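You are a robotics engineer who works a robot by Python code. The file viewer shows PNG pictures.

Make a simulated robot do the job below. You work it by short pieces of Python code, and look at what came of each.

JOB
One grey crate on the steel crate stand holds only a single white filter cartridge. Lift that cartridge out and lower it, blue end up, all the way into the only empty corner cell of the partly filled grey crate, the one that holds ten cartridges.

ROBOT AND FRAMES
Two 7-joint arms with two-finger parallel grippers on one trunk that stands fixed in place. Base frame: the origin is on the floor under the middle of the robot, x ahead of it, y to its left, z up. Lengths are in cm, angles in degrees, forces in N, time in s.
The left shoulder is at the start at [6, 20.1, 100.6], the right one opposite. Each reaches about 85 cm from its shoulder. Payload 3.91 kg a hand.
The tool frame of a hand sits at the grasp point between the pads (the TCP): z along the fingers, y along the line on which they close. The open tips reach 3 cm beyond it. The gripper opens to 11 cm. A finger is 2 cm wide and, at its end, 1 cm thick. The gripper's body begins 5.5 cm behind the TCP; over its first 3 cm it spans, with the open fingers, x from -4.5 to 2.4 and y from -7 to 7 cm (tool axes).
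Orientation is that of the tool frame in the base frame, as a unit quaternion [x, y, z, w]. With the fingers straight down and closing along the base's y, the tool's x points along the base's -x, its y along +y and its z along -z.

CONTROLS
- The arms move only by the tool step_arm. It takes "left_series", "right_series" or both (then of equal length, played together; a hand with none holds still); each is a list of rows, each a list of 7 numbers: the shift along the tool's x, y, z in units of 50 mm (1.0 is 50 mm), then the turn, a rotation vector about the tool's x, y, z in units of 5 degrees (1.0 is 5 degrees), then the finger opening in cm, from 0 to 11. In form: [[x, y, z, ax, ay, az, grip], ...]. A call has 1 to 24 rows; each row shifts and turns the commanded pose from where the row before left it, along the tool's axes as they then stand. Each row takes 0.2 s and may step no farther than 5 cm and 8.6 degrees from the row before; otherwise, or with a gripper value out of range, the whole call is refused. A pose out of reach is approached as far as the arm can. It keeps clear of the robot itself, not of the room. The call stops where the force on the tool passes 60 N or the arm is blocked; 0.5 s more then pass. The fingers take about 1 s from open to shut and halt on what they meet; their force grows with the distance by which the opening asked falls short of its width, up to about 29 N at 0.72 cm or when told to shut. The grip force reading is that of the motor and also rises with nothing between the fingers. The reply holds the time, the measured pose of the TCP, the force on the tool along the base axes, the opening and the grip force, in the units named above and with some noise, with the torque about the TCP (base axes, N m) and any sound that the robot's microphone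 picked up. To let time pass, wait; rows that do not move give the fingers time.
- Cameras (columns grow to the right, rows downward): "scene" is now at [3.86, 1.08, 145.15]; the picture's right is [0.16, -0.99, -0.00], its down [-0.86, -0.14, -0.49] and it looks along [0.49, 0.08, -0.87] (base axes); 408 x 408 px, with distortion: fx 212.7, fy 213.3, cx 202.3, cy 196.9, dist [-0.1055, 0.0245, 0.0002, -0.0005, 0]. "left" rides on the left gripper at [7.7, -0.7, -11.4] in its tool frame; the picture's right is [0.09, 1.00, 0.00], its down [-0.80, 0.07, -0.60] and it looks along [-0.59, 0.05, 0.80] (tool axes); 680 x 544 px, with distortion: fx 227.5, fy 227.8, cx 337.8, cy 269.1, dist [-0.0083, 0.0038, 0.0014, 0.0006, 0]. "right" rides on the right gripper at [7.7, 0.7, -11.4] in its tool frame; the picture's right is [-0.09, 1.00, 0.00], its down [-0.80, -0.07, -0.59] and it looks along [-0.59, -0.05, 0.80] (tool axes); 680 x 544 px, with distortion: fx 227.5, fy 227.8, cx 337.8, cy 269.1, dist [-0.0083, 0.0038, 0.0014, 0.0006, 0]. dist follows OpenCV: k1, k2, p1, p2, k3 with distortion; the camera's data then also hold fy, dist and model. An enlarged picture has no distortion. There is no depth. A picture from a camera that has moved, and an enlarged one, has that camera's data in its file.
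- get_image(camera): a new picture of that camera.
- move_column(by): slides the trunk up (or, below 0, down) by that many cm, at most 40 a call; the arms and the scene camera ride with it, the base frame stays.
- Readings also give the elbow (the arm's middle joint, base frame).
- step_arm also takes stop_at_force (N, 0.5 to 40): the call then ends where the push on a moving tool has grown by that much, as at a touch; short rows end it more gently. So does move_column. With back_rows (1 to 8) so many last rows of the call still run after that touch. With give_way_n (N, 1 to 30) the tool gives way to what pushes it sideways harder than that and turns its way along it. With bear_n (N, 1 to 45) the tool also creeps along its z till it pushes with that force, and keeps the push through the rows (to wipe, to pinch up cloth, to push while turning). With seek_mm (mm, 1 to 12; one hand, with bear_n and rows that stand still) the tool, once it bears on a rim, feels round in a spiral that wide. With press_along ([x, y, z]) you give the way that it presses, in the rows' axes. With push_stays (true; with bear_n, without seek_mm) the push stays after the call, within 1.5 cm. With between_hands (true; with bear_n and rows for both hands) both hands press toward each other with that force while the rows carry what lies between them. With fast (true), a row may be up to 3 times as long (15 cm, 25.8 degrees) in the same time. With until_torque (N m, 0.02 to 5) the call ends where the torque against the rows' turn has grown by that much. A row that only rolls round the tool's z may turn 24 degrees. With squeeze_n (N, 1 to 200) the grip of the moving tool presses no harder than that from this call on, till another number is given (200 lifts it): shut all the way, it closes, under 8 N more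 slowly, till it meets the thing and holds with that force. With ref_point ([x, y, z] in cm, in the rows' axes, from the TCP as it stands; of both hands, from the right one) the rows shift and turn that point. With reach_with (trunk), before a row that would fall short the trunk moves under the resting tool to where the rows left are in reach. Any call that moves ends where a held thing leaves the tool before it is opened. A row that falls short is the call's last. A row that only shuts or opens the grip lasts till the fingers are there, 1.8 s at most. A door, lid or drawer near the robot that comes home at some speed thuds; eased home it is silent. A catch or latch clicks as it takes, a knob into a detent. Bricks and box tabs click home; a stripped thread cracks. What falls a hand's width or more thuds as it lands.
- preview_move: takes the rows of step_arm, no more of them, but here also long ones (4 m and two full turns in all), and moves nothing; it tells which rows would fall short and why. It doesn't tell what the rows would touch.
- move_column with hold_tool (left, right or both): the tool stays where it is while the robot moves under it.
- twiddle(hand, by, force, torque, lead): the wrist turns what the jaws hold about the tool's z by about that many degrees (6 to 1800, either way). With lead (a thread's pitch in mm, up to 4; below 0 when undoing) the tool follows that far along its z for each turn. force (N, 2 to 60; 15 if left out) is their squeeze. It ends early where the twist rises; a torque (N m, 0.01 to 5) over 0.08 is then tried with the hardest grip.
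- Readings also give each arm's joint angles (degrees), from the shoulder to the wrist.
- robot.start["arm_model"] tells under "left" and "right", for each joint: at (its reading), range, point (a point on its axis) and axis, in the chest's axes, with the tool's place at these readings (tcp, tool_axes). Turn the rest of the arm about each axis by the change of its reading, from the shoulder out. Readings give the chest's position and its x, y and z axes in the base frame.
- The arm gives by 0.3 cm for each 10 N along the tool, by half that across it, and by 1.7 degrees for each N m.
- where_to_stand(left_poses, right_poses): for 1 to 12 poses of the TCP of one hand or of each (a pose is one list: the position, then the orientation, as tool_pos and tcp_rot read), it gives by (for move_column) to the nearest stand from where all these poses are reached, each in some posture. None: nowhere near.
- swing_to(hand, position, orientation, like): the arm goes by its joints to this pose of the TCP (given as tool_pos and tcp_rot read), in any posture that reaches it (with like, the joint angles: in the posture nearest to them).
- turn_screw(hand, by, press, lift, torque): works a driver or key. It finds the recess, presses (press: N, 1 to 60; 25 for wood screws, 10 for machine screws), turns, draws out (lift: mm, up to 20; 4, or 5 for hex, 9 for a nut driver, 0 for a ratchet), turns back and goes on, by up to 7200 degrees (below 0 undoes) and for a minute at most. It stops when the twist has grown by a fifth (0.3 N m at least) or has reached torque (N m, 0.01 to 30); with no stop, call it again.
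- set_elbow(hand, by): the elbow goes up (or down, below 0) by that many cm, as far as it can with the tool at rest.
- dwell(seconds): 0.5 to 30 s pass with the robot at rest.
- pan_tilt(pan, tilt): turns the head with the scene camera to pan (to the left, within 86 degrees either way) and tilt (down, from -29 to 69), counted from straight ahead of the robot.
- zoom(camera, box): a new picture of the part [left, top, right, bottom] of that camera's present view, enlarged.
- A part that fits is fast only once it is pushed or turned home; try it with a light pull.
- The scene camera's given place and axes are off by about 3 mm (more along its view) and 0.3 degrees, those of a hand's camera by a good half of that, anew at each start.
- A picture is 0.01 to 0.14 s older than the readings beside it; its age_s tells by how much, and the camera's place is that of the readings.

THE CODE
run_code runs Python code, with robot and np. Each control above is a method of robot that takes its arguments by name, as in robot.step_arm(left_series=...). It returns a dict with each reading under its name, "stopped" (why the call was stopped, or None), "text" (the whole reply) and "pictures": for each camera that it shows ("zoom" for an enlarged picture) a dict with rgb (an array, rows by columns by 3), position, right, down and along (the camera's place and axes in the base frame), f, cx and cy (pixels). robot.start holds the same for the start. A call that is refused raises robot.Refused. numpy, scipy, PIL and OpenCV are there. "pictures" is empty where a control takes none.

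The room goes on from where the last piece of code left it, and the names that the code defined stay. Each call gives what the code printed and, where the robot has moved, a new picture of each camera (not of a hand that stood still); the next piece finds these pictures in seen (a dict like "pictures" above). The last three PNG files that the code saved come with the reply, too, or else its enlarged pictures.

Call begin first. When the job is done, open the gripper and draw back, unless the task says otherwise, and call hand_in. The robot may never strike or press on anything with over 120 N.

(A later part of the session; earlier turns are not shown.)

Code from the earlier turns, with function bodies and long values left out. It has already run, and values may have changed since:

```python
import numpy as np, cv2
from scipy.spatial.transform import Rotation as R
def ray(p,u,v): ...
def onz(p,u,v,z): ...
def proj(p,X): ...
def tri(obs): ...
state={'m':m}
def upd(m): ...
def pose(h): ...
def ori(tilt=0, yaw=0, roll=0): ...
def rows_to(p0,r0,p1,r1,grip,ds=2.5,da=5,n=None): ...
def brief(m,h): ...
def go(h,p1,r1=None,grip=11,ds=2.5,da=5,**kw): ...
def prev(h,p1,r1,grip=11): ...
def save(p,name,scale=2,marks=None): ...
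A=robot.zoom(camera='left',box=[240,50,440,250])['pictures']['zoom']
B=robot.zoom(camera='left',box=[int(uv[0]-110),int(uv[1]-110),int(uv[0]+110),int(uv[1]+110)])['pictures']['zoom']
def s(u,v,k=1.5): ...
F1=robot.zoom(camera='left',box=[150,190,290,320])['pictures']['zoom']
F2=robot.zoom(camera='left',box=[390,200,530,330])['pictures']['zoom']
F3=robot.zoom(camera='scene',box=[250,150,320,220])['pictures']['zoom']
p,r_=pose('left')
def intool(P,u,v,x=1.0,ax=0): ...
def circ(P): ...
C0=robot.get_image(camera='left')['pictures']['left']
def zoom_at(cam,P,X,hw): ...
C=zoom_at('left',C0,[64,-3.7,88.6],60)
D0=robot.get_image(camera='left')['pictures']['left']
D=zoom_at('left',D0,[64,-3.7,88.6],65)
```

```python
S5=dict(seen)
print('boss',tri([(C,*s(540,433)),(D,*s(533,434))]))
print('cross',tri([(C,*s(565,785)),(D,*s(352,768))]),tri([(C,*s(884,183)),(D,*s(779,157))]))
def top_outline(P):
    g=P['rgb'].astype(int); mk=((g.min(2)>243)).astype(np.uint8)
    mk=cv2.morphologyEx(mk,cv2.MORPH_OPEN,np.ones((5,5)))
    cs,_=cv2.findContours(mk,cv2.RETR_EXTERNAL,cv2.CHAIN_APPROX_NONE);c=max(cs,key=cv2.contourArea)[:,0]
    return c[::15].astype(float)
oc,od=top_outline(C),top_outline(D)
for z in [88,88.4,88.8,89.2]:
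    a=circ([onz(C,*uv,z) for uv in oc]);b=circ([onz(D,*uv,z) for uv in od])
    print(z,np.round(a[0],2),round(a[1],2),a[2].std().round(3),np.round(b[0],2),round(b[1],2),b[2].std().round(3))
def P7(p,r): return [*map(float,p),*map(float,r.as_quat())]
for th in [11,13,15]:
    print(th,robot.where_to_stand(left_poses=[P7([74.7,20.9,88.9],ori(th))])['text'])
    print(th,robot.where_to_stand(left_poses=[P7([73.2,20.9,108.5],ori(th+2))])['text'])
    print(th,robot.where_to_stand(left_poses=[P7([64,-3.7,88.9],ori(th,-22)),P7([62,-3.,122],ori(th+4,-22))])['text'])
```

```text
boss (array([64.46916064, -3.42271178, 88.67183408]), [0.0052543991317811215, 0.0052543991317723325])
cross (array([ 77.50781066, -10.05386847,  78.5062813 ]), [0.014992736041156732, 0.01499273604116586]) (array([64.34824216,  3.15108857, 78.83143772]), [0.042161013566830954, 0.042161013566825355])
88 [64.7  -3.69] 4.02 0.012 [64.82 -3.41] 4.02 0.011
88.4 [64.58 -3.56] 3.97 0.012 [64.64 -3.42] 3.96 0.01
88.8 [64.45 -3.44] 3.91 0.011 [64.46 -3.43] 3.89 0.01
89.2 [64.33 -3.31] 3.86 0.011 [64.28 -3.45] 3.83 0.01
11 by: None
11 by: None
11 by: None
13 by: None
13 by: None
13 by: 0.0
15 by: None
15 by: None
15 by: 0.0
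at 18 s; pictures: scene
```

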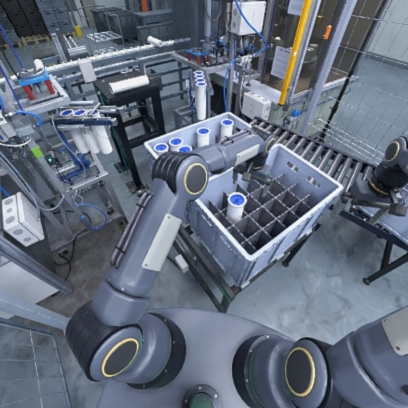

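```python
for th in [13,15,17,19,21,24]:
    print(th,'final',robot.where_to_stand(left_poses=[P7([74.7,20.9,88.9],ori(th))])['text'], '| mid',robot.where_to_stand(left_poses=[P7([73.2,20.9,108.5],ori(th+2))])['text'])
for th in [11,13,15,17]:
    print(th); prev('left',[74.7,20.9,89.2],ori(th)); prev('left',[73.2,20.9,108.5],ori(th+2))
am=robot.start['arm_model']['left']
def fk(q,m):
    T=np.eye(4);pts=[]
    for i in range(7):
        a=np.array(am['axis'][i]);pt=np.array(am['point'][i])
        pts.append((T@np.r_[pt,1])[:3])
        Ri=R.from_rotvec(a/np.linalg.norm(a)*np.radians(q[i]-am['at'][i])).as_matrix()
        Ti=np.eye(4);Ti[:3,:3]=Ri;Ti[:3,3]=pt-Ri@pt;T=T@Ti
    pts.append((T@np.r_[am['tcp'],1])[:3])
    Cx=np.array(m['chest axes']).T
    return np.array(pts)@Cx.T+np.array(m['chest position'])
print(np.round(fk(state['m']['left_joint angles'],state['m']),2),state['m']['left_tool_pos'])
for q4 in [2,10,15,20,30]:
    P=fk([0,90,0,q4,0,0,0],state['m']);print(q4,np.linalg.norm(P[5]-P[1]))
```

```text
13 final by: None | mid by: None
15 final by: None | mid by: None
17 final by: None | mid by: None
19 final by: None | mid by: 0.0
21 final by: 0.0 | mid by: 0.0
24 final by: 0.0 | mid by: 0.0
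11
every row is in reach
every row is in reach
13
every row is in reach
every row is in reach
15
every row is in reach
every row is in reach
17
every row is in reach
every row is in reach
[[  5.96  14.48  98.45]
 [  5.97  19.98 113.58]
 [ 14.58  17.24 118.18]
 [ 34.67  10.85 128.9 ]
 [ 42.74   5.33 126.88]
 [ 59.88  -6.41 122.6 ]
 [ 60.48  -6.61 115.62]
 [ 61.61  -7.01 102.18]] [61.8, -7.03, 102.06]
2 64.97627680709145
10 64.73961369749283
15 64.43165486120758
20 64.0012494813561
30 62.77662552786738
at 18 s; pictures: scene
```

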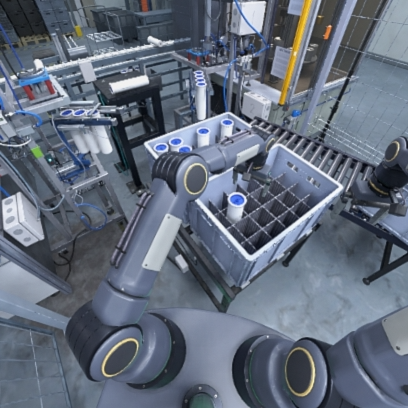

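```python
m=go('left',[64,5,104],ori(10,-12),grip=8.5)
m=go('left',[74.6,20.85,102],ori(15,0),grip=8.5)
m=go('left',[74.6,20.85,97],ori(15,0),grip=8.5)
E0=robot.get_image(camera='left')['pictures']['left']
E=robot.zoom(camera='left',box=[210,60,470,320])['pictures']['zoom']
ang=np.linspace(0,2*np.pi,60)
def ring(c,rr): return np.c_[c[0]+rr*np.cos(ang),c[1]+rr*np.sin(ang),np.full(60,c[2])]
rim=np.array([[79.65,8.2,91],[67.2,20.95,91],[79.62,33.08,91]])
save(E,'E.png',1.5,[(rim,(255,0,0)),([[80.31,20.63,78.9]],(255,0,0)),([[86.59,26.88,79.1]],(255,0,0)),(ring([74.4,20.8,79],3.5),(0,255,0))])
```

```text
t 20.0 left pos [ 64.05   5.05 103.85] z [ 0.164 -0.037 -0.986] y [ 0.208  0.978 -0.002] F [0.5, 0.7, 0.7] T [0.01, 0.01, 0.03] open 8.52 gf 0.2 q [-16.6, 57.7, 1.7, 56.6, -23.7, 63.6, 14.0] stopped None
t 22.8 left pos [ 74.62  20.9  102.01] z [ 0.256  0.002 -0.967] y [0.002 1.    0.002] F [-0.4, -0.8, -0.1] T [0.02, 0.03, -0.02] open 8.52 gf 0.0 q [-1.9, 71.9, 0.2, 22.3, -21.2, 71.8, 3.4] stopped None
t 24.0 left pos [74.66 20.77 97.11] z [ 0.256  0.002 -0.967] y [0.002 1.    0.002] F [0.4, 0.1, 0.0] T [0.05, 0.0, 0.05] open 8.52 gf 0.1 q [-0.7, 73.7, -0.3, 27.2, -21.3, 64.9, 4.6] stopped None
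at 24 s; pictures: scene, left, E.png
```

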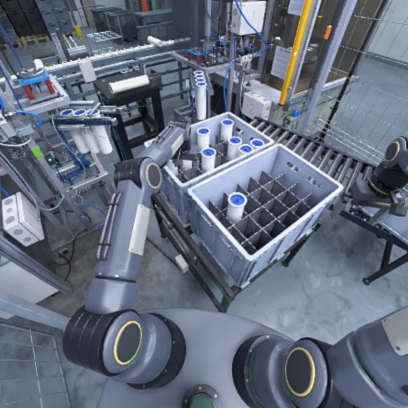

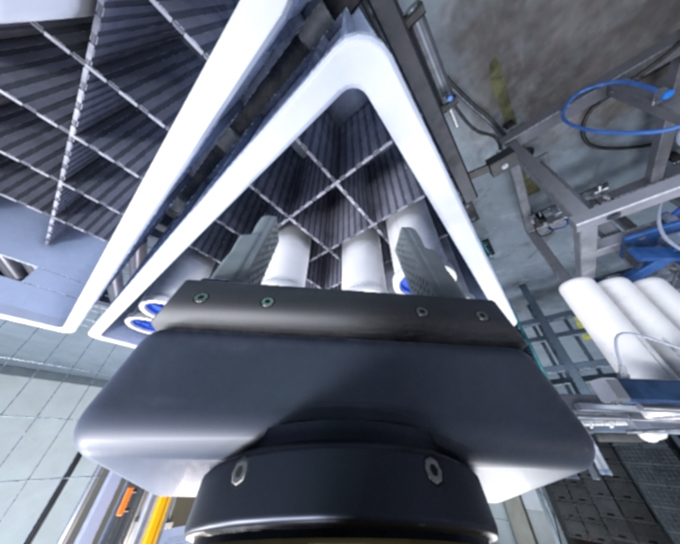

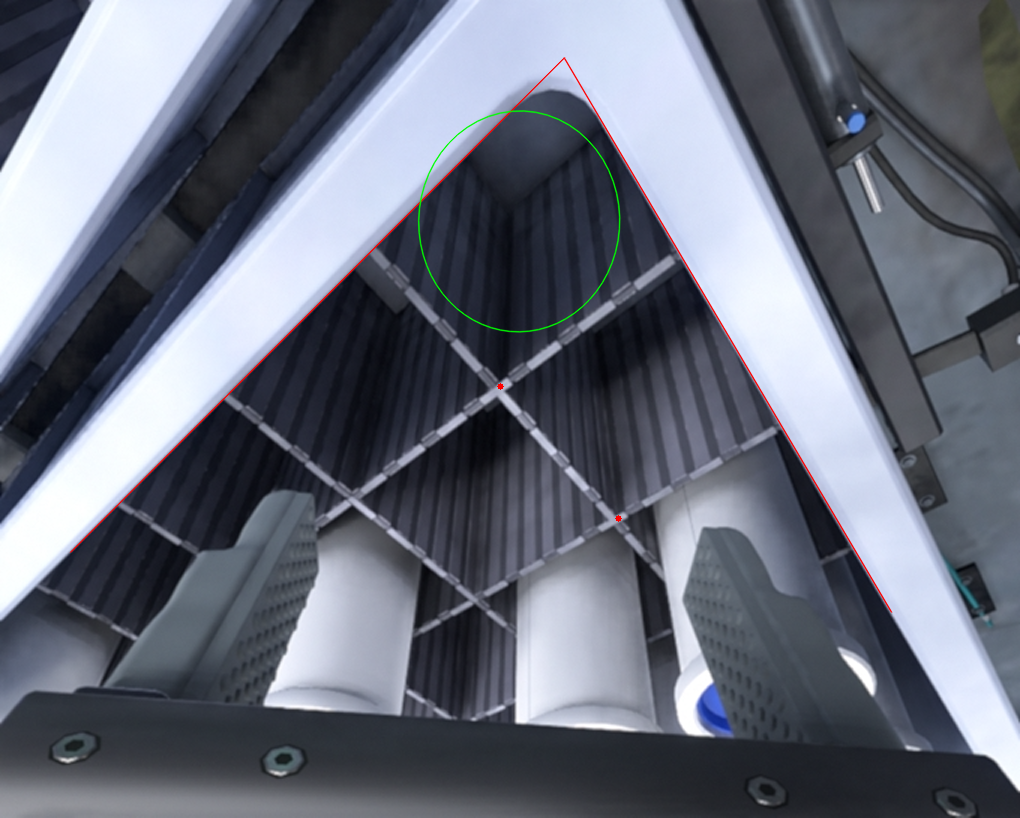

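```python
m=go('left',[74.8,20.85,92],ori(15,0),grip=8.5,ds=1,stop_at_force=4)
if not m['stopped']: m=go('left',[74.8,20.85,89.1],ori(15,0),grip=8.5,ds=0.5,stop_at_force=4)
G=robot.zoom(camera='left',box=[190,90,490,330])['pictures']['zoom']
save(G,'G.png',1.5,[(rim,(255,0,0)),([[80.31,20.63,78.9]],(255,0,0))])
```

```text
t 26.4 left pos [74.98 20.79 91.93] z [ 0.266 -0.008 -0.964] y [ 0.003  1.    -0.008] F [-0.4, 0.6, 0.3] T [0.01, -0.01, 0.0] open 8.52 gf 0.1 q [1.2, 78.0, -0.4, 27.3, -21.2, 59.7, 4.4] stopped None
t 28.1 left pos [74.61 20.85 89.19] z [ 0.258  0.006 -0.966] y [-0.003  1.     0.006] F [1.8, -0.7, 2.4] T [0.17, 0.07, -0.06] open 8.5 gf 0.0 q [1.7, 80.5, -1.1, 27.0, -21.5, 57.7, 4.9] stopped None
at 28 s; pictures: scene, left, G.png
```

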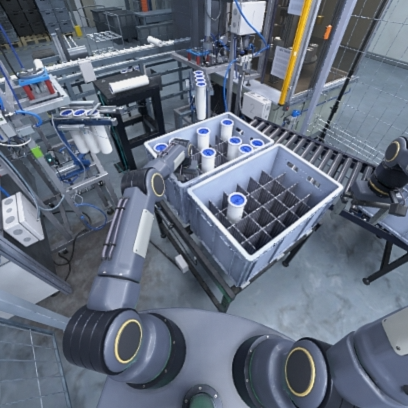

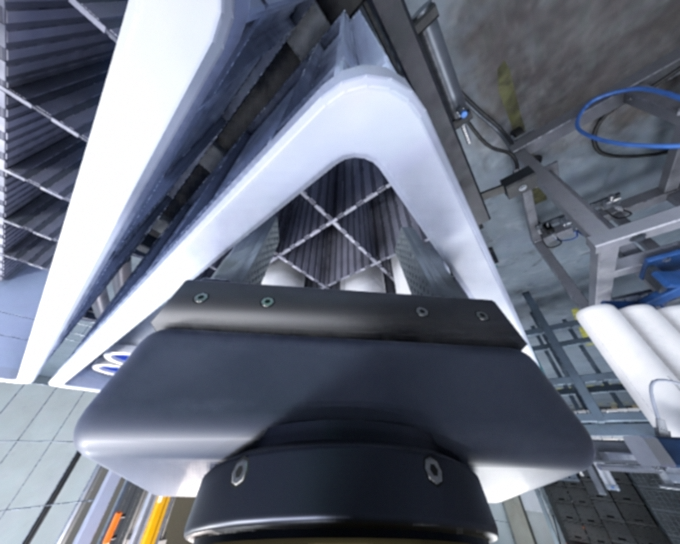

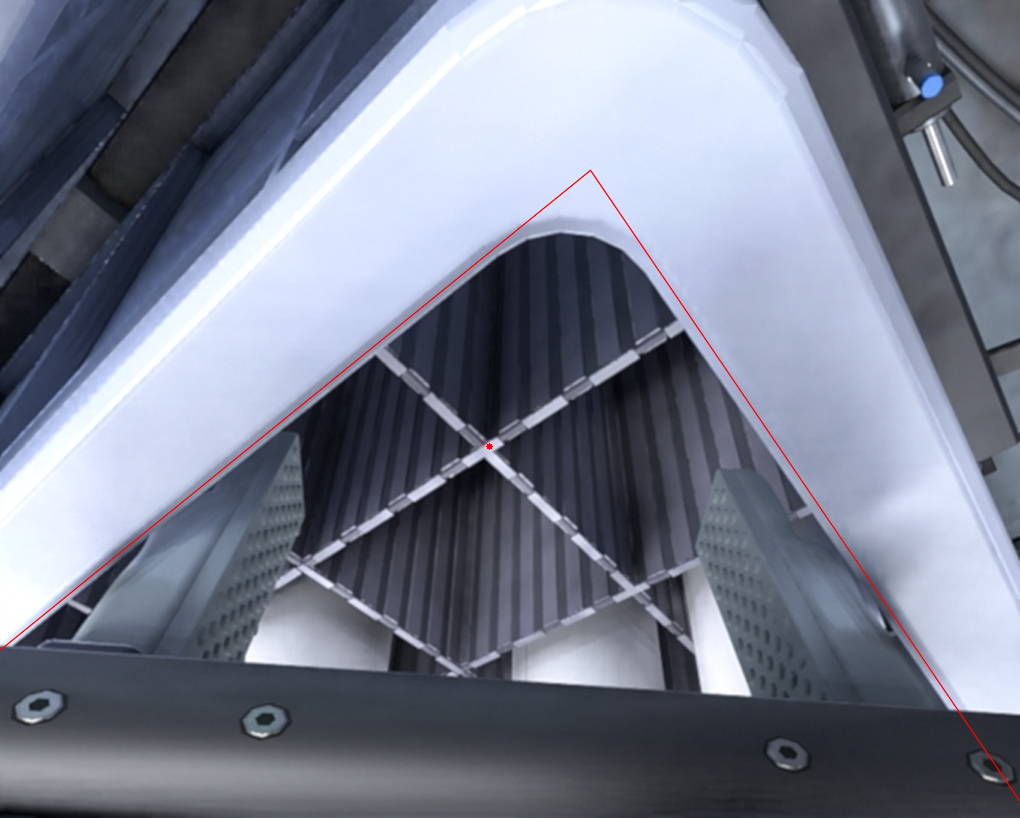

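```python
m=go('left',[75.05,20.7,89.3],ori(15,0),grip=8.5,ds=0.3,stop_at_force=4)
m=upd(robot.dwell(seconds=1));brief(m,'left')
for z in [90.6,90.8,91]:
    L1=np.array([onz(G,*s(*uv),z) for uv in [(460,283),(378,350),(292,420),(150,535),(68,600)]]+[onz(E,*s(*uv),z) for uv in [(466,163),(375,249),(225,397),(120,506)]]+[onz(A,*s(*uv),z) for uv in [(447,289),(362,368),(217,511)]])
    L2=np.array([onz(G,*s(*uv),z) for uv in [(650,278),(685,328),(810,512),(880,615),(945,708)]]+[onz(E,*s(*uv),z) for uv in [(603,132),(678,257),(777,428),(850,550)]]+[onz(A,*s(*uv),z) for uv in [(575,281),(641,380),(751,550)]])
    print(z,'x+y',np.round(L1[:,0]+L1[:,1],2),'\n   x-y',np.round(L2[:,0]-L2[:,1],2), '\n',np.round(L1[:,0],1),np.round(L2[:,0],1))
print(tri([(A,*s(487,507)),(B,*s(553,488)),(E,*s(503,388)),(G,*s(487,449))]))
H=robot.zoom(camera='left',box=[190,90,490,330])['pictures']['zoom']
save(H,'H.png',1.5)
```

```text
t 28.9 left pos [75.06 20.71 89.11] z [ 0.26   0.003 -0.966] y [-0.004  1.     0.001] F [0.6, 0.6, -0.2] T [-0.01, 0.03, 0.02] open 8.51 gf 0.0 q [1.7, 82.2, -0.8, 23.4, -21.2, 59.5, 4.3] stopped None
t 29.9 left pos [75.06 20.7  89.12] z [ 0.26   0.003 -0.966] y [-0.004  1.     0.001] F [0.2, -0.2, 0.2] T [0.0, -0.02, -0.03] open 8.51 gf 0.1 q [1.7, 82.2, -0.8, 23.5, -21.2, 59.5, 4.3] stopped None
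90.6 x+y [88.41 88.4  88.38 88.34 88.28 88.34 88.21 88.09 88.1  88.28 88.11 87.99] 
   x-y [46.53 46.54 46.64 46.73 46.79 46.42 46.45 46.61 46.69 46.31 46.33 46.49] 
 [68.6 69.5 70.5 72.8 74.5 69.  70.6 74.4 78.1 69.1 71.2 75.5] [68.3 68.9 71.4 73.5 76.  68.3 70.2 73.9 77.6 68.7 70.8 75.3]
90.8 x+y [88.31 88.3  88.28 88.24 88.19 88.29 88.16 88.04 88.05 88.23 88.07 87.95] 
   x-y [46.48 46.48 46.58 46.66 46.73 46.39 46.43 46.58 46.66 46.28 46.3  46.46] 
 [68.5 69.3 70.4 72.6 74.2 68.9 70.6 74.2 77.9 69.1 71.1 75.4] [68.2 68.7 71.2 73.2 75.7 68.2 70.2 73.8 77.4 68.6 70.7 75.2]
91 x+y [88.2  88.2  88.18 88.14 88.09 88.23 88.11 87.99 88.   88.19 88.02 87.9 ] 
   x-y [46.42 46.43 46.52 46.6  46.66 46.37 46.4  46.55 46.63 46.24 46.26 46.42] 
 [68.4 69.2 70.2 72.4 74.  68.8 70.5 74.1 77.7 69.  71.  75.3] [68.1 68.6 71.  73.  75.4 68.2 70.1 73.7 77.3 68.6 70.7 75.1]
(array([80.21063779, 20.65335351, 79.15247642]), [0.07838760383472651, 0.04848103022476762, 0.08799657194762206, 0.08502561657546782])
at 30 s; pictures: scene, left, H.png
```

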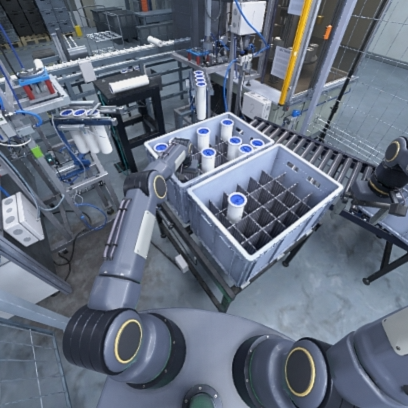

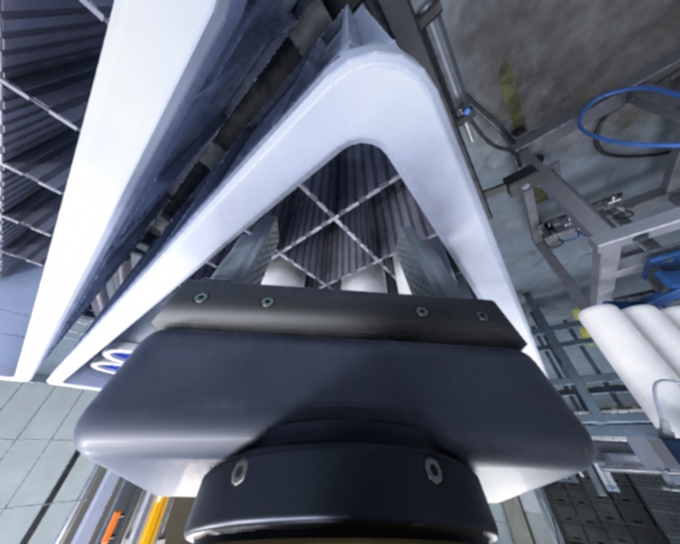

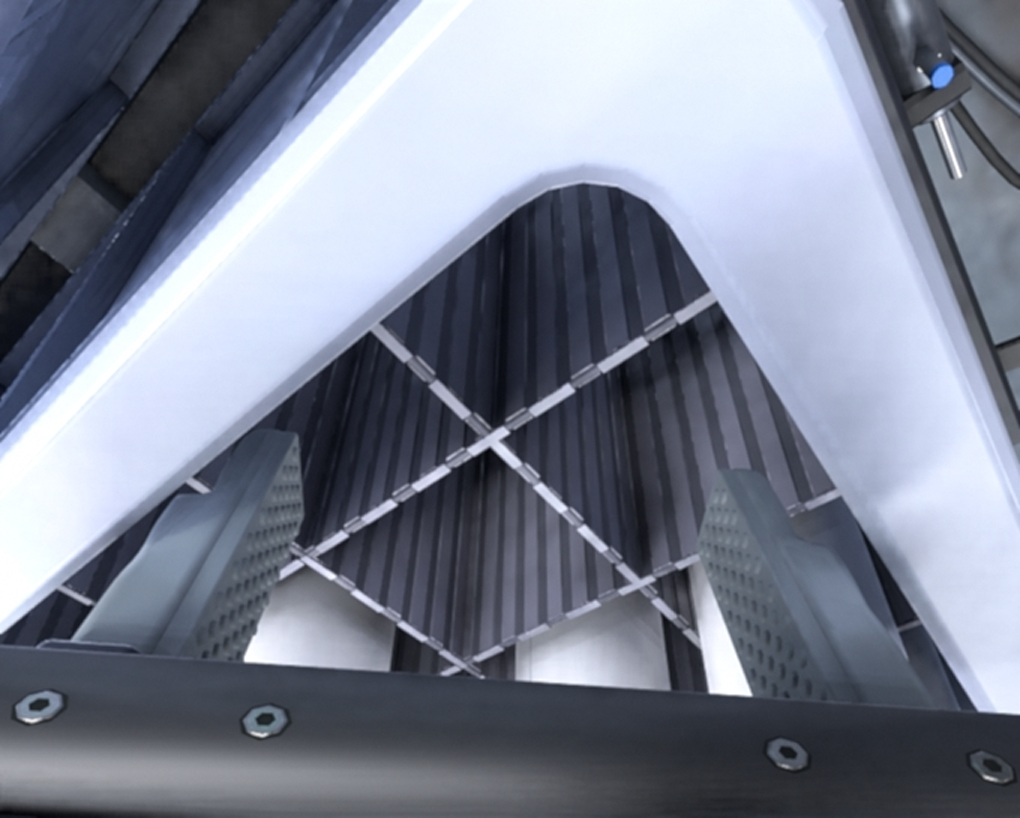

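```python
m=go('left',[75.3,20.75,94],ori(15,0),grip=8.5,ds=1,stop_at_force=5)
m=go('left',[74.5,20.75,101],ori(15,0),grip=8.5)
TH=14;YAW=-22
az=np.array([np.cos(np.radians(YAW)),np.sin(np.radians(YAW)),0])
top=np.array([64.45,-3.44,88.8])
gp=top+0.1*az+[0,0,0.3]
Rg=ori(TH,YAW)
m=go('left',gp-8*Rg.apply([0,0,1])+[0,0,3],Rg,grip=11)
m=go('left',gp-6*Rg.apply([0,0,1]),Rg,grip=11,ds=1.5)
I0=robot.get_image(camera='left')['pictures']['left']
I=robot.zoom(camera='left',box=[220,90,460,330])['pictures']['zoom']
oi=top_outline(I)
for z in [88.6,88.8,89]:
    a=circ([onz(I,*uv,z) for uv in oi]);print(z,a[0],a[1],a[2].std())
save(I,'I.png',1.5,[(ring(top,3.9),(255,0,0))])
```

```text
t 32.4 left pos [75.28 20.8  94.24] z [ 0.26  -0.004 -0.966] y [ 0.003  1.    -0.004] F [0.5, -0.9, -0.1] T [-0.01, 0.01, 0.01] open 8.51 gf 0.1 q [0.4, 78.2, -0.4, 22.9, -20.6, 64.3, 3.4] stopped None
t 33.5 left pos [ 74.47  20.77 101.03] z [ 0.26  -0.002 -0.966] y [ 0.002  1.    -0.002] F [-0.9, -0.7, -0.9] T [-0.02, -0.02, -0.02] open 8.51 gf 0.0 q [-1.8, 70.8, -0.7, 26.3, -20.3, 68.7, 4.0] stopped None
t 36.7 left pos [62.89 -2.89 99.74] z [ 0.218 -0.085 -0.972] y [0.373 0.928 0.003] F [-0.3, -0.2, -0.3] T [0.02, 0.0, 0.01] open 11.01 gf 0.0 q [-21.8, 63.2, 2.3, 58.8, -25.6, 54.4, 12.8] stopped None
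t 37.9 left pos [63.26 -2.83 94.99] z [ 0.229 -0.091 -0.969] y [0.374 0.927 0.001] F [-0.5, 0.5, 0.6] T [0.02, 0.01, -0.01] open 11.01 gf 0.1 q [-19.6, 67.4, 3.0, 59.9, -28.3, 48.5, 14.5] stopped None
88.6 [64.51566975 -3.60250792] 3.8838915821156115 0.03637390468217916
88.8 [64.37181392 -3.54949616] 3.833582105663345 0.03565085383972431
89 [64.2279581 -3.4964844] 3.7832726292113463 0.0353886220505563
at 38 s; pictures: scene, left, I.png
```

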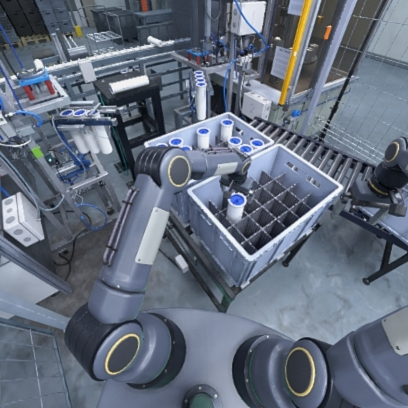

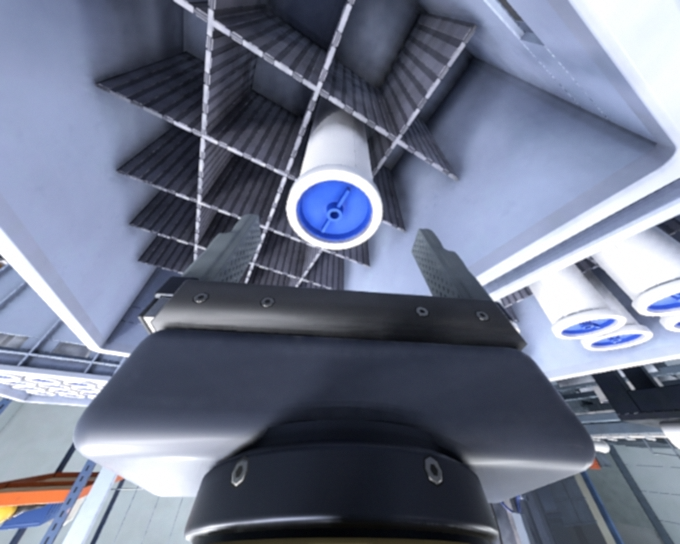

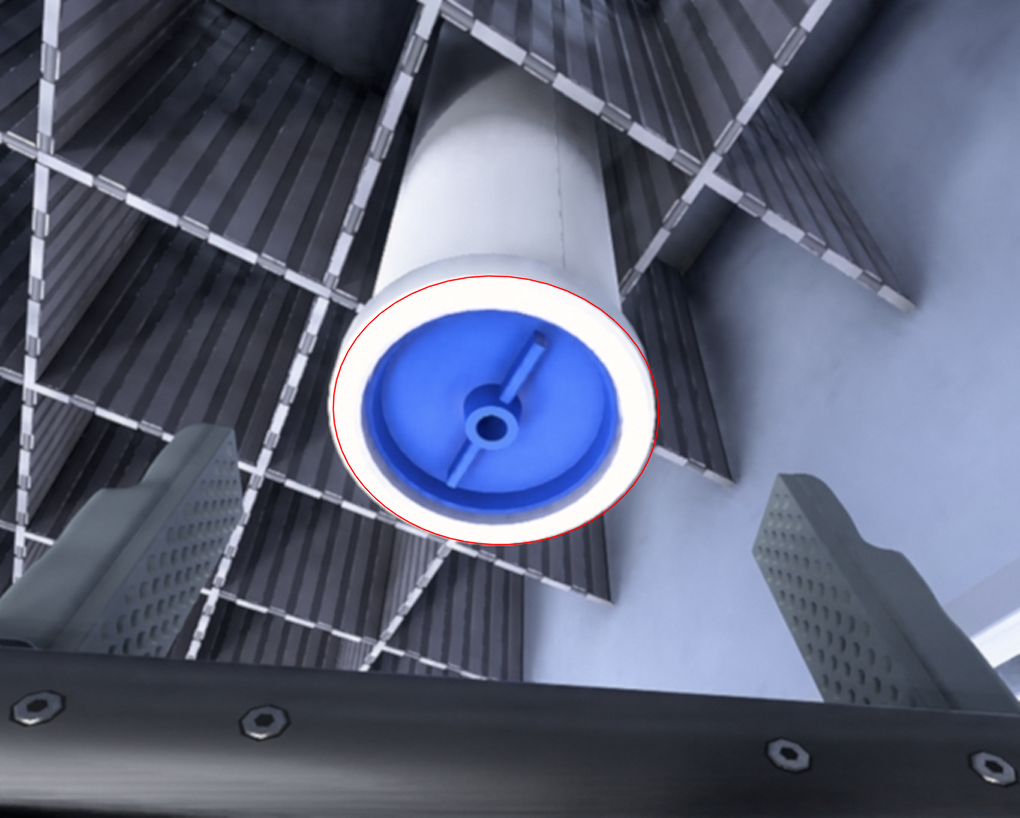

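```python
top=np.array([64.42,-3.52,88.75]); gp=top+0.1*az+[0,0,0.3]
m=go('left',gp,Rg,grip=10,ds=0.75,stop_at_force=5)
m=go('left',gp,Rg,grip=9,ds=0.75)
def hold(h,grip,n=3,**kw):
    m=upd(robot.step_arm(**{h+'_series':[[0,0,0,0,0,0,grip]]*n},**kw));brief(m,h);return m
m=hold('left',9,2)
print(gp)
J0=robot.zoom(camera='left',box=[220,130,460,370])['pictures']['zoom']
m=hold('left',8.2,2)
m=hold('left',6.5,5)
J=robot.zoom(camera='left',box=[220,130,460,370])['pictures']['zoom']
save(J0,'J0.png',1.5,[(ring(top,3.9),(255,0,0))]);save(J,'J.png',1.5,[(ring(top,3.9),(255,0,0))])
```

```text
t 40.8 left pos [64.43 -3.64 88.92] z [ 0.228 -0.089 -0.97 ] y [0.374 0.928 0.003] F [-0.5, -0.5, -0.1] T [0.0, -0.01, 0.0] open 10.02 gf 0.1 q [-18.4, 76.1, 2.2, 53.7, -28.6, 45.6, 13.9] stopped None
t 41.5 left pos [64.55 -3.48 89.18] z [ 0.222 -0.096 -0.97 ] y [ 0.374  0.927 -0.006] F [0.1, 0.6, -0.6] T [-0.03, -0.01, -0.04] open 9.02 gf 0.1 q [-18.1, 76.0, 2.5, 53.2, -28.3, 46.3, 13.3] stopped None
t 42.0 left pos [64.56 -3.48 89.18] z [ 0.222 -0.096 -0.97 ] y [ 0.374  0.927 -0.006] F [0.6, -0.1, -0.2] T [-0.01, 0.04, 0.0] open 9.02 gf 0.2 q [-18.1, 76.0, 2.5, 53.2, -28.3, 46.3, 13.3] stopped None
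[64.51271839 -3.55746066 89.05      ]
t 43.0 left pos [64.55 -3.51 89.19] z [ 0.22  -0.095 -0.971] y [ 0.374  0.927 -0.006] F [-0.8, -0.5, -0.2] T [0.0, 0.02, -0.03] open 8.22 gf 0.5 q [-18.1, 76.1, 2.5, 53.1, -28.2, 46.4, 13.3] stopped None
t 44.6 left pos [64.51 -3.55 89.04] z [ 0.219 -0.091 -0.971] y [ 0.372  0.928 -0.003] F [0.2, 0.3, -0.6] T [0.01, 0.02, 0.0] open 7.85 gf 29.1 q [-18.2, 76.2, 2.5, 53.0, -28.3, 46.5, 13.3] stopped None
at 45 s; pictures: scene, left, J0.png, J.png
```

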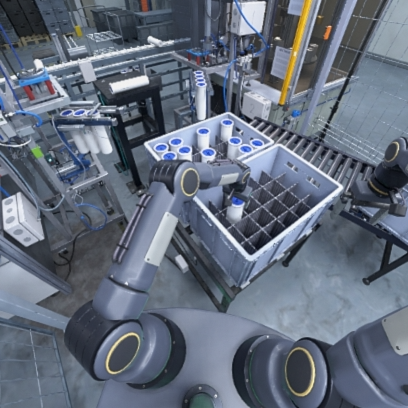

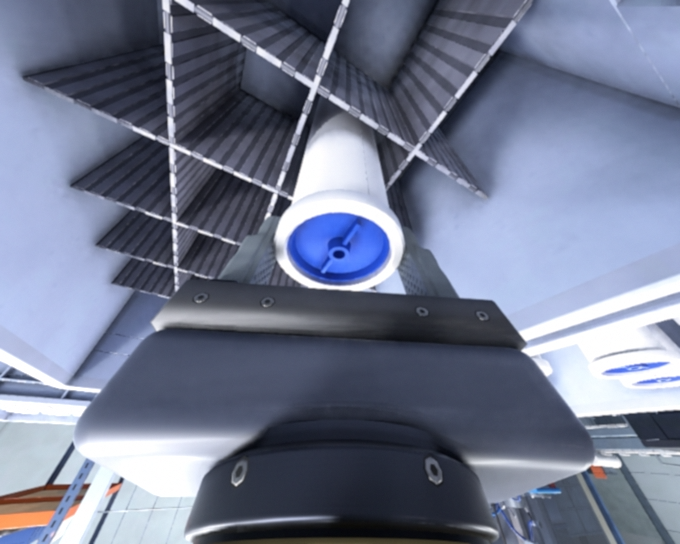

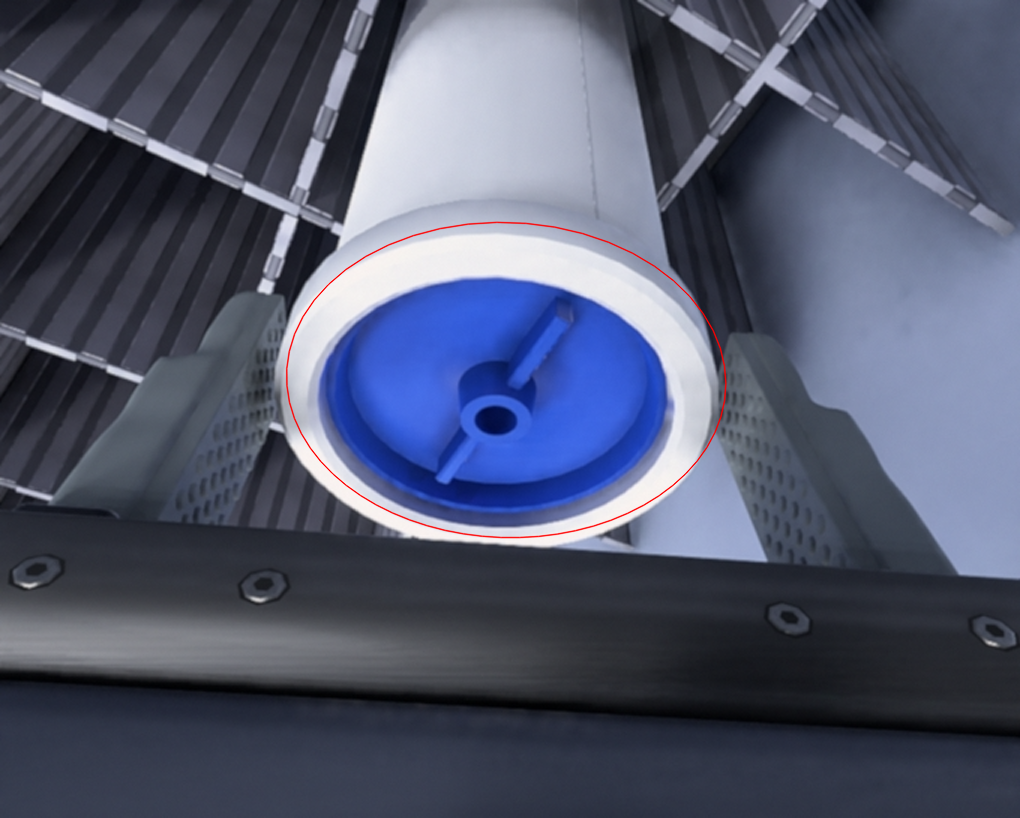

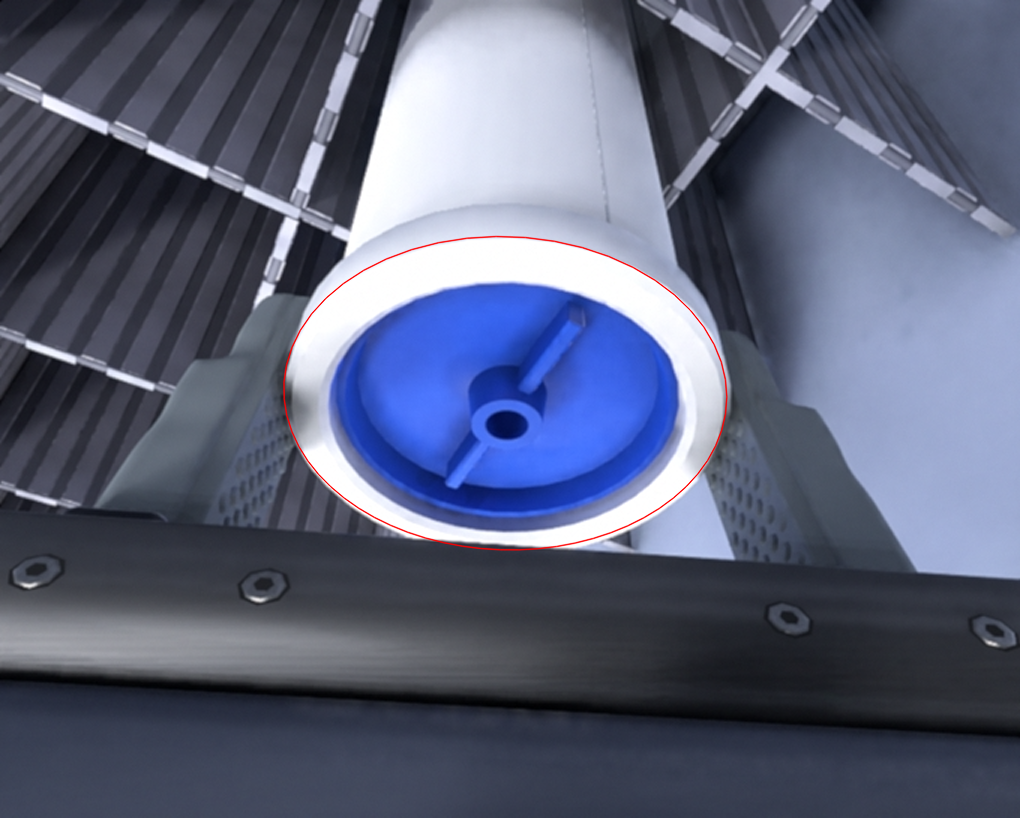

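```python
pg,rg=pose('left')
top_t=rg.inv().apply(top-pg); ax_t=rg.inv().apply([0,0,-1]); print(top_t,ax_t)
m=go('left',gp+[0,0,3],Rg,grip=6.5,ds=0.6,stop_at_force=15)
m=upd(robot.dwell(seconds=1));brief(m,'left')
K=robot.zoom(camera='left',box=[220,130,460,370])['pictures']['zoom']
def cart_marks(L=28.8,rb=3.5):
    p,r_=pose('left');c=p+r_.apply(top_t);a=r_.apply(ax_t)
    e1=np.cross(a,[0,1,0]);e1/=np.linalg.norm(e1);e2=np.cross(a,e1)
    rg_=lambda c,rr: c+rr*(np.outer(np.cos(ang),e1)+np.outer(np.sin(ang),e2))
    return [(rg_(c,3.9),(255,0,0)),(rg_(c+L*a,rb),(255,0,0)),(rg_(c+L/2*a,rb),(255,255,0))]
save(K,'K.png',1.5,cart_marks())
```

```text
[ 0.16076748 -0.00483217  0.25928839] [0.23711851 0.00280734 0.97147667]
t 46.2 left pos [64.52 -3.48 92.11] z [ 0.226 -0.098 -0.969] y [ 0.373  0.928 -0.007] F [0.6, 0.1, -2.9] T [-0.03, 0.0, -0.01] open 7.85 gf 29.1 q [-18.9, 72.6, 2.8, 54.5, -27.8, 48.1, 13.2] stopped None
t 47.2 left pos [64.51 -3.5  92.06] z [ 0.226 -0.098 -0.969] y [ 0.375  0.927 -0.007] F [-0.1, 0.0, -2.3] T [0.01, -0.01, 0.01] open 7.85 gf 28.6 q [-18.9, 72.7, 2.8, 54.5, -27.8, 48.1, 13.2] stopped None
at 47 s; pictures: scene, left, K.png
```

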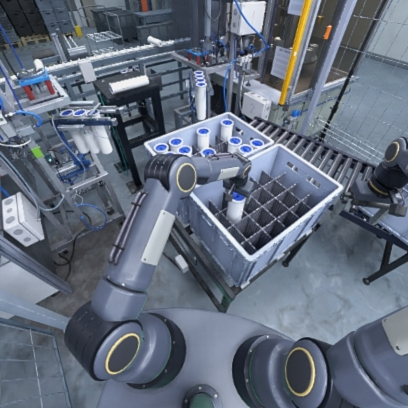

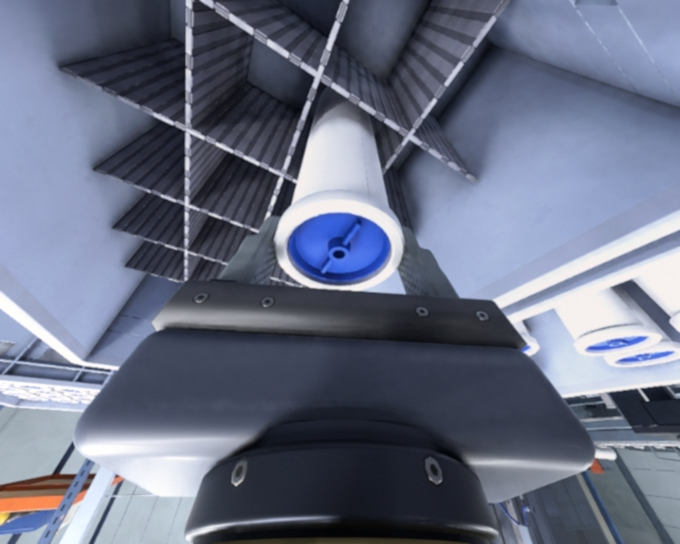

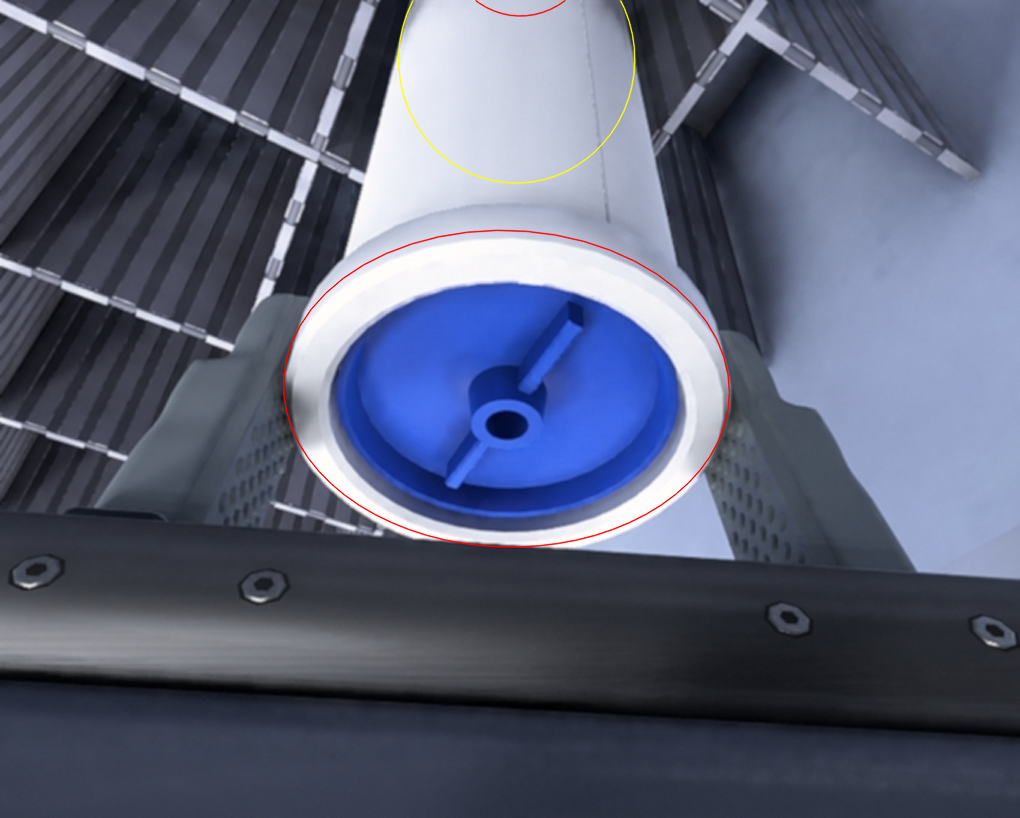

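```python
m=go('left',gp+[0,0,23],Rg,grip=6.5,ds=1.0,stop_at_force=8)
if not m['stopped']:
    m=go('left',gp-3*az+[0,0,34],Rg,grip=6.5,ds=1.0)
m=upd(robot.dwell(seconds=0.6));brief(m,'left')
K1=robot.zoom(camera='left',box=[220,60,460,300])['pictures']['zoom']
save(K1,'K1.png',1.5,cart_marks())
sc=robot.get_image(camera='scene')['pictures']['scene']
p,r_=pose('left')
K2=zoom_at('scene',sc,p-[0,0,16],65)
save(K2,'K2.png',2,cart_marks())
```

```text
t 55.7 left pos [ 64.55  -3.59 112.2 ] z [ 0.223 -0.092 -0.971] y [ 0.374  0.927 -0.002] F [0.9, 0.4, -3.4] T [0.04, -0.02, 0.03] open 7.85 gf 29.4 q [-24.9, 60.6, 4.8, 41.7, -24.1, 73.8, 8.8] stopped None
t 58.6 left pos [ 61.64  -2.46 123.1 ] z [ 0.223 -0.09  -0.971] y [0.374 0.927 0.   ] F [1.2, 0.7, -4.0] T [-0.02, 0.03, 0.03] open 7.85 gf 28.6 q [-28.8, 54.6, 4.9, 33.6, -23.3, 88.2, 7.2] stopped None
t 59.2 left pos [ 61.68  -2.43 123.08] z [ 0.223 -0.09  -0.971] y [0.374 0.927 0.   ] F [0.0, -0.3, -2.7] T [0.04, 0.01, 0.0] open 7.85 gf 29.2 q [-28.7, 54.6, 4.9, 33.6, -23.3, 88.2, 7.2] stopped None
at 59 s; pictures: scene, left, K1.png, K2.png
```

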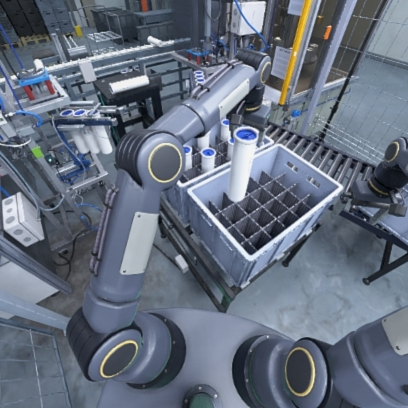

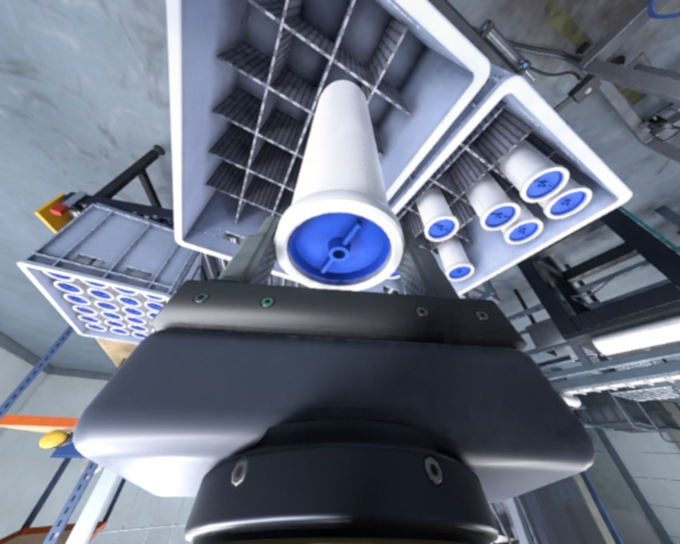

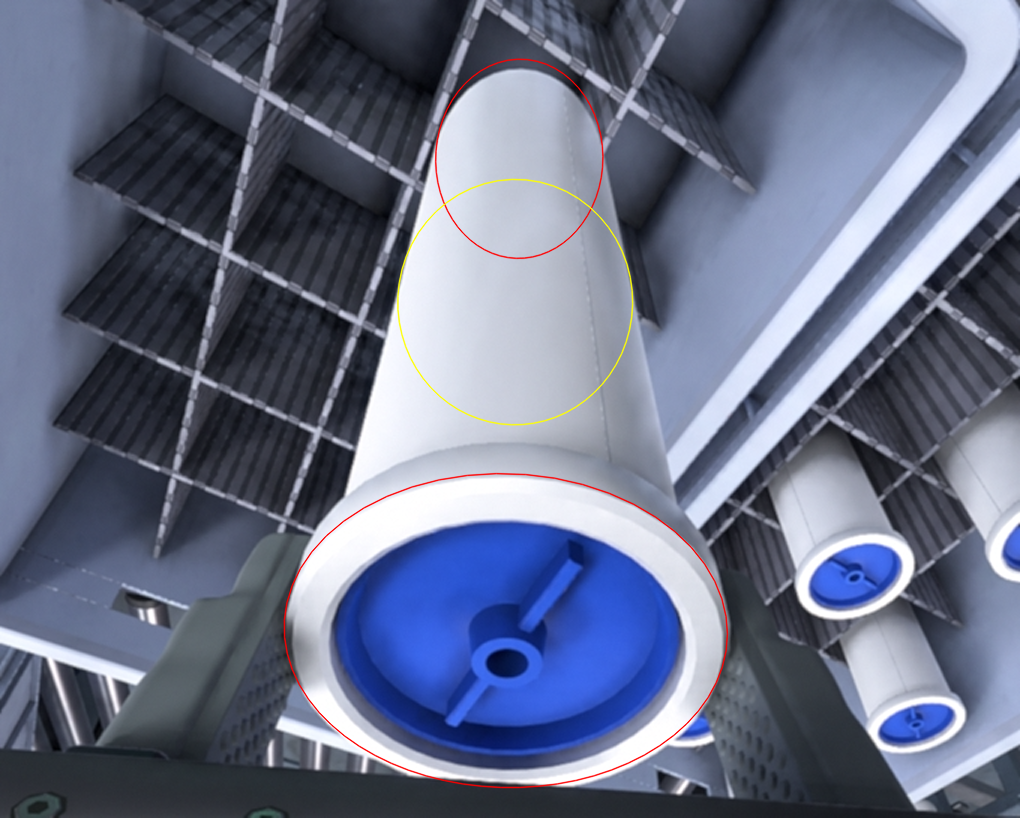

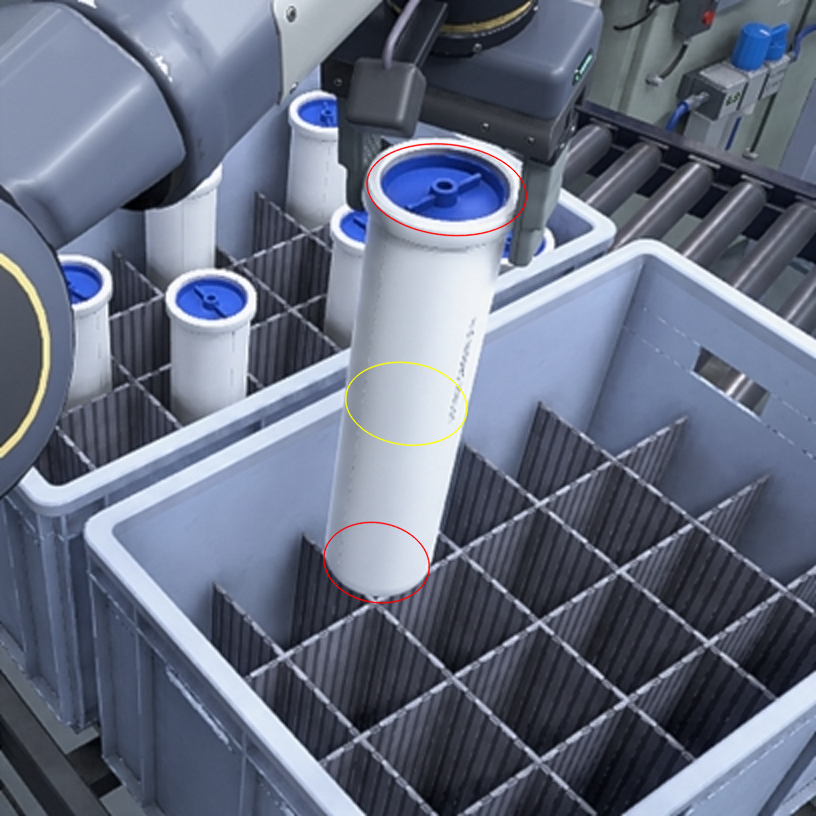

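```python
L=28.7
def cart_pose(bottom,phi,yaw=0):
    r_=ori(TH+phi,yaw);return np.array(bottom,float)-L*r_.apply(ax_t)-r_.apply(top_t),r_
def cart_now():
    p,r_=pose('left');c=p+r_.apply(top_t);return np.round(c,2),np.round(c+L*r_.apply(ax_t),2)
print(cart_now())
p1,r1=cart_pose([69,9,94.5],4,-11);p2,r2=cart_pose([74.2,20.72,94.3],8,0)
x1=prev('left',p1,r1,6.5);x2=prev('left',p2,r2,6.5)
if 'every row' in x1['text'] and 'every row' in x2['text']:
    m=go('left',p1,r1,grip=6.5,ds=1.0,da=1.5,stop_at_force=8);print(cart_now())
    if not m['stopped']: m=go('left',p2,r2,grip=6.5,ds=1.0,da=1.5,stop_at_force=8);print(cart_now())
x=prev('right',[60,-12,108],ori(28,65))
```

```text
(array([ 61.59,  -2.4 , 122.79]), array([61.72, -2.36, 94.09]))
every row is in reach
every row is in reach
t 64.8 left pos [ 67.09   9.41 123.43] z [ 0.306 -0.054 -0.95 ] y [0.194 0.981 0.007] F [0.9, -0.3, -2.9] T [0.0, 0.05, -0.02] open 7.85 gf 29.1 q [-18.8, 52.2, 2.1, 31.3, -23.1, 84.8, 5.2] stopped None
(array([ 67.02,   9.42, 123.13]), array([69.23,  9.27, 94.52]))
t 70.1 left pos [ 69.95  20.6  122.96] z [ 0.371 -0.005 -0.929] y [-0.003  1.    -0.007] F [0.4, 0.0, -3.9] T [0.02, 0.04, -0.03] open 7.85 gf 28.9 q [-9.4, 50.3, -0.1, 29.8, -22.0, 80.7, 5.5] stopped None
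(array([ 69.9 ,  20.59, 122.66]), array([73.93, 20.5 , 94.24]))
every row is in reach
at 70 s; pictures: scene, left
```

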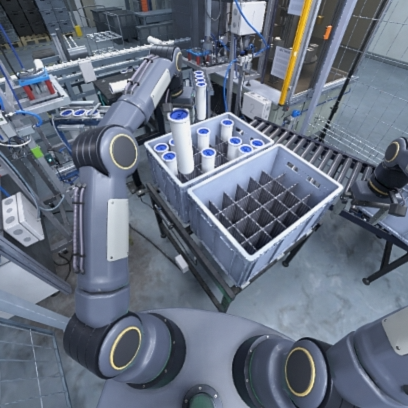

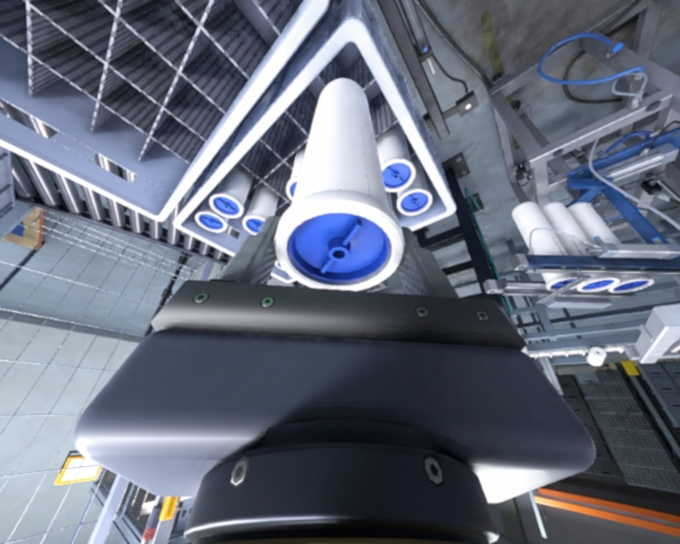

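```python
x=prev('right',[66,-6,110],ori(35,72))
if 'every row' in x['text']:
    m=go('right',[66,-6,110],ori(35,72),ds=2,da=4)
m=upd(robot.dwell(seconds=0.6));brief(m,'left')
R0=robot.get_image(camera='right')['pictures']['right']
R1=zoom_at('right',R0,[74,20.7,94],110)
K1=robot.zoom(camera='left',box=[220,30,460,300])['pictures']['zoom']
save(K1,'K1.png',1.5,cart_marks(L)+[(rim,(0,255,0))]);save(R1,'R1.png',1.5,cart_marks(L)+[(rim,(0,255,0))])
```

```text
every row is in reach
t 74.7 right pos [ 65.95  -5.89 110.38] z [ 0.184  0.547 -0.817] y [-0.949  0.315 -0.003] F [-0.3, 0.6, 1.1] T [0.02, 0.0, 0.01] open 10.99 gf 0.1 q [2.0, 53.3, 21.4, 55.2, -6.3, 60.5, -62.0] stopped None
t 75.3 left pos [ 69.95  20.65 122.96] z [ 0.371 -0.005 -0.929] y [-0.003  1.    -0.007] F [-0.2, -0.8, -3.5] T [-0.01, 0.09, 0.01] open 7.85 gf 29.1 q [-9.4, 50.1, -0.1, 30.1, -22.1, 80.6, 5.6] stopped None
at 75 s; pictures: scene, right, K1.png, R1.png
```

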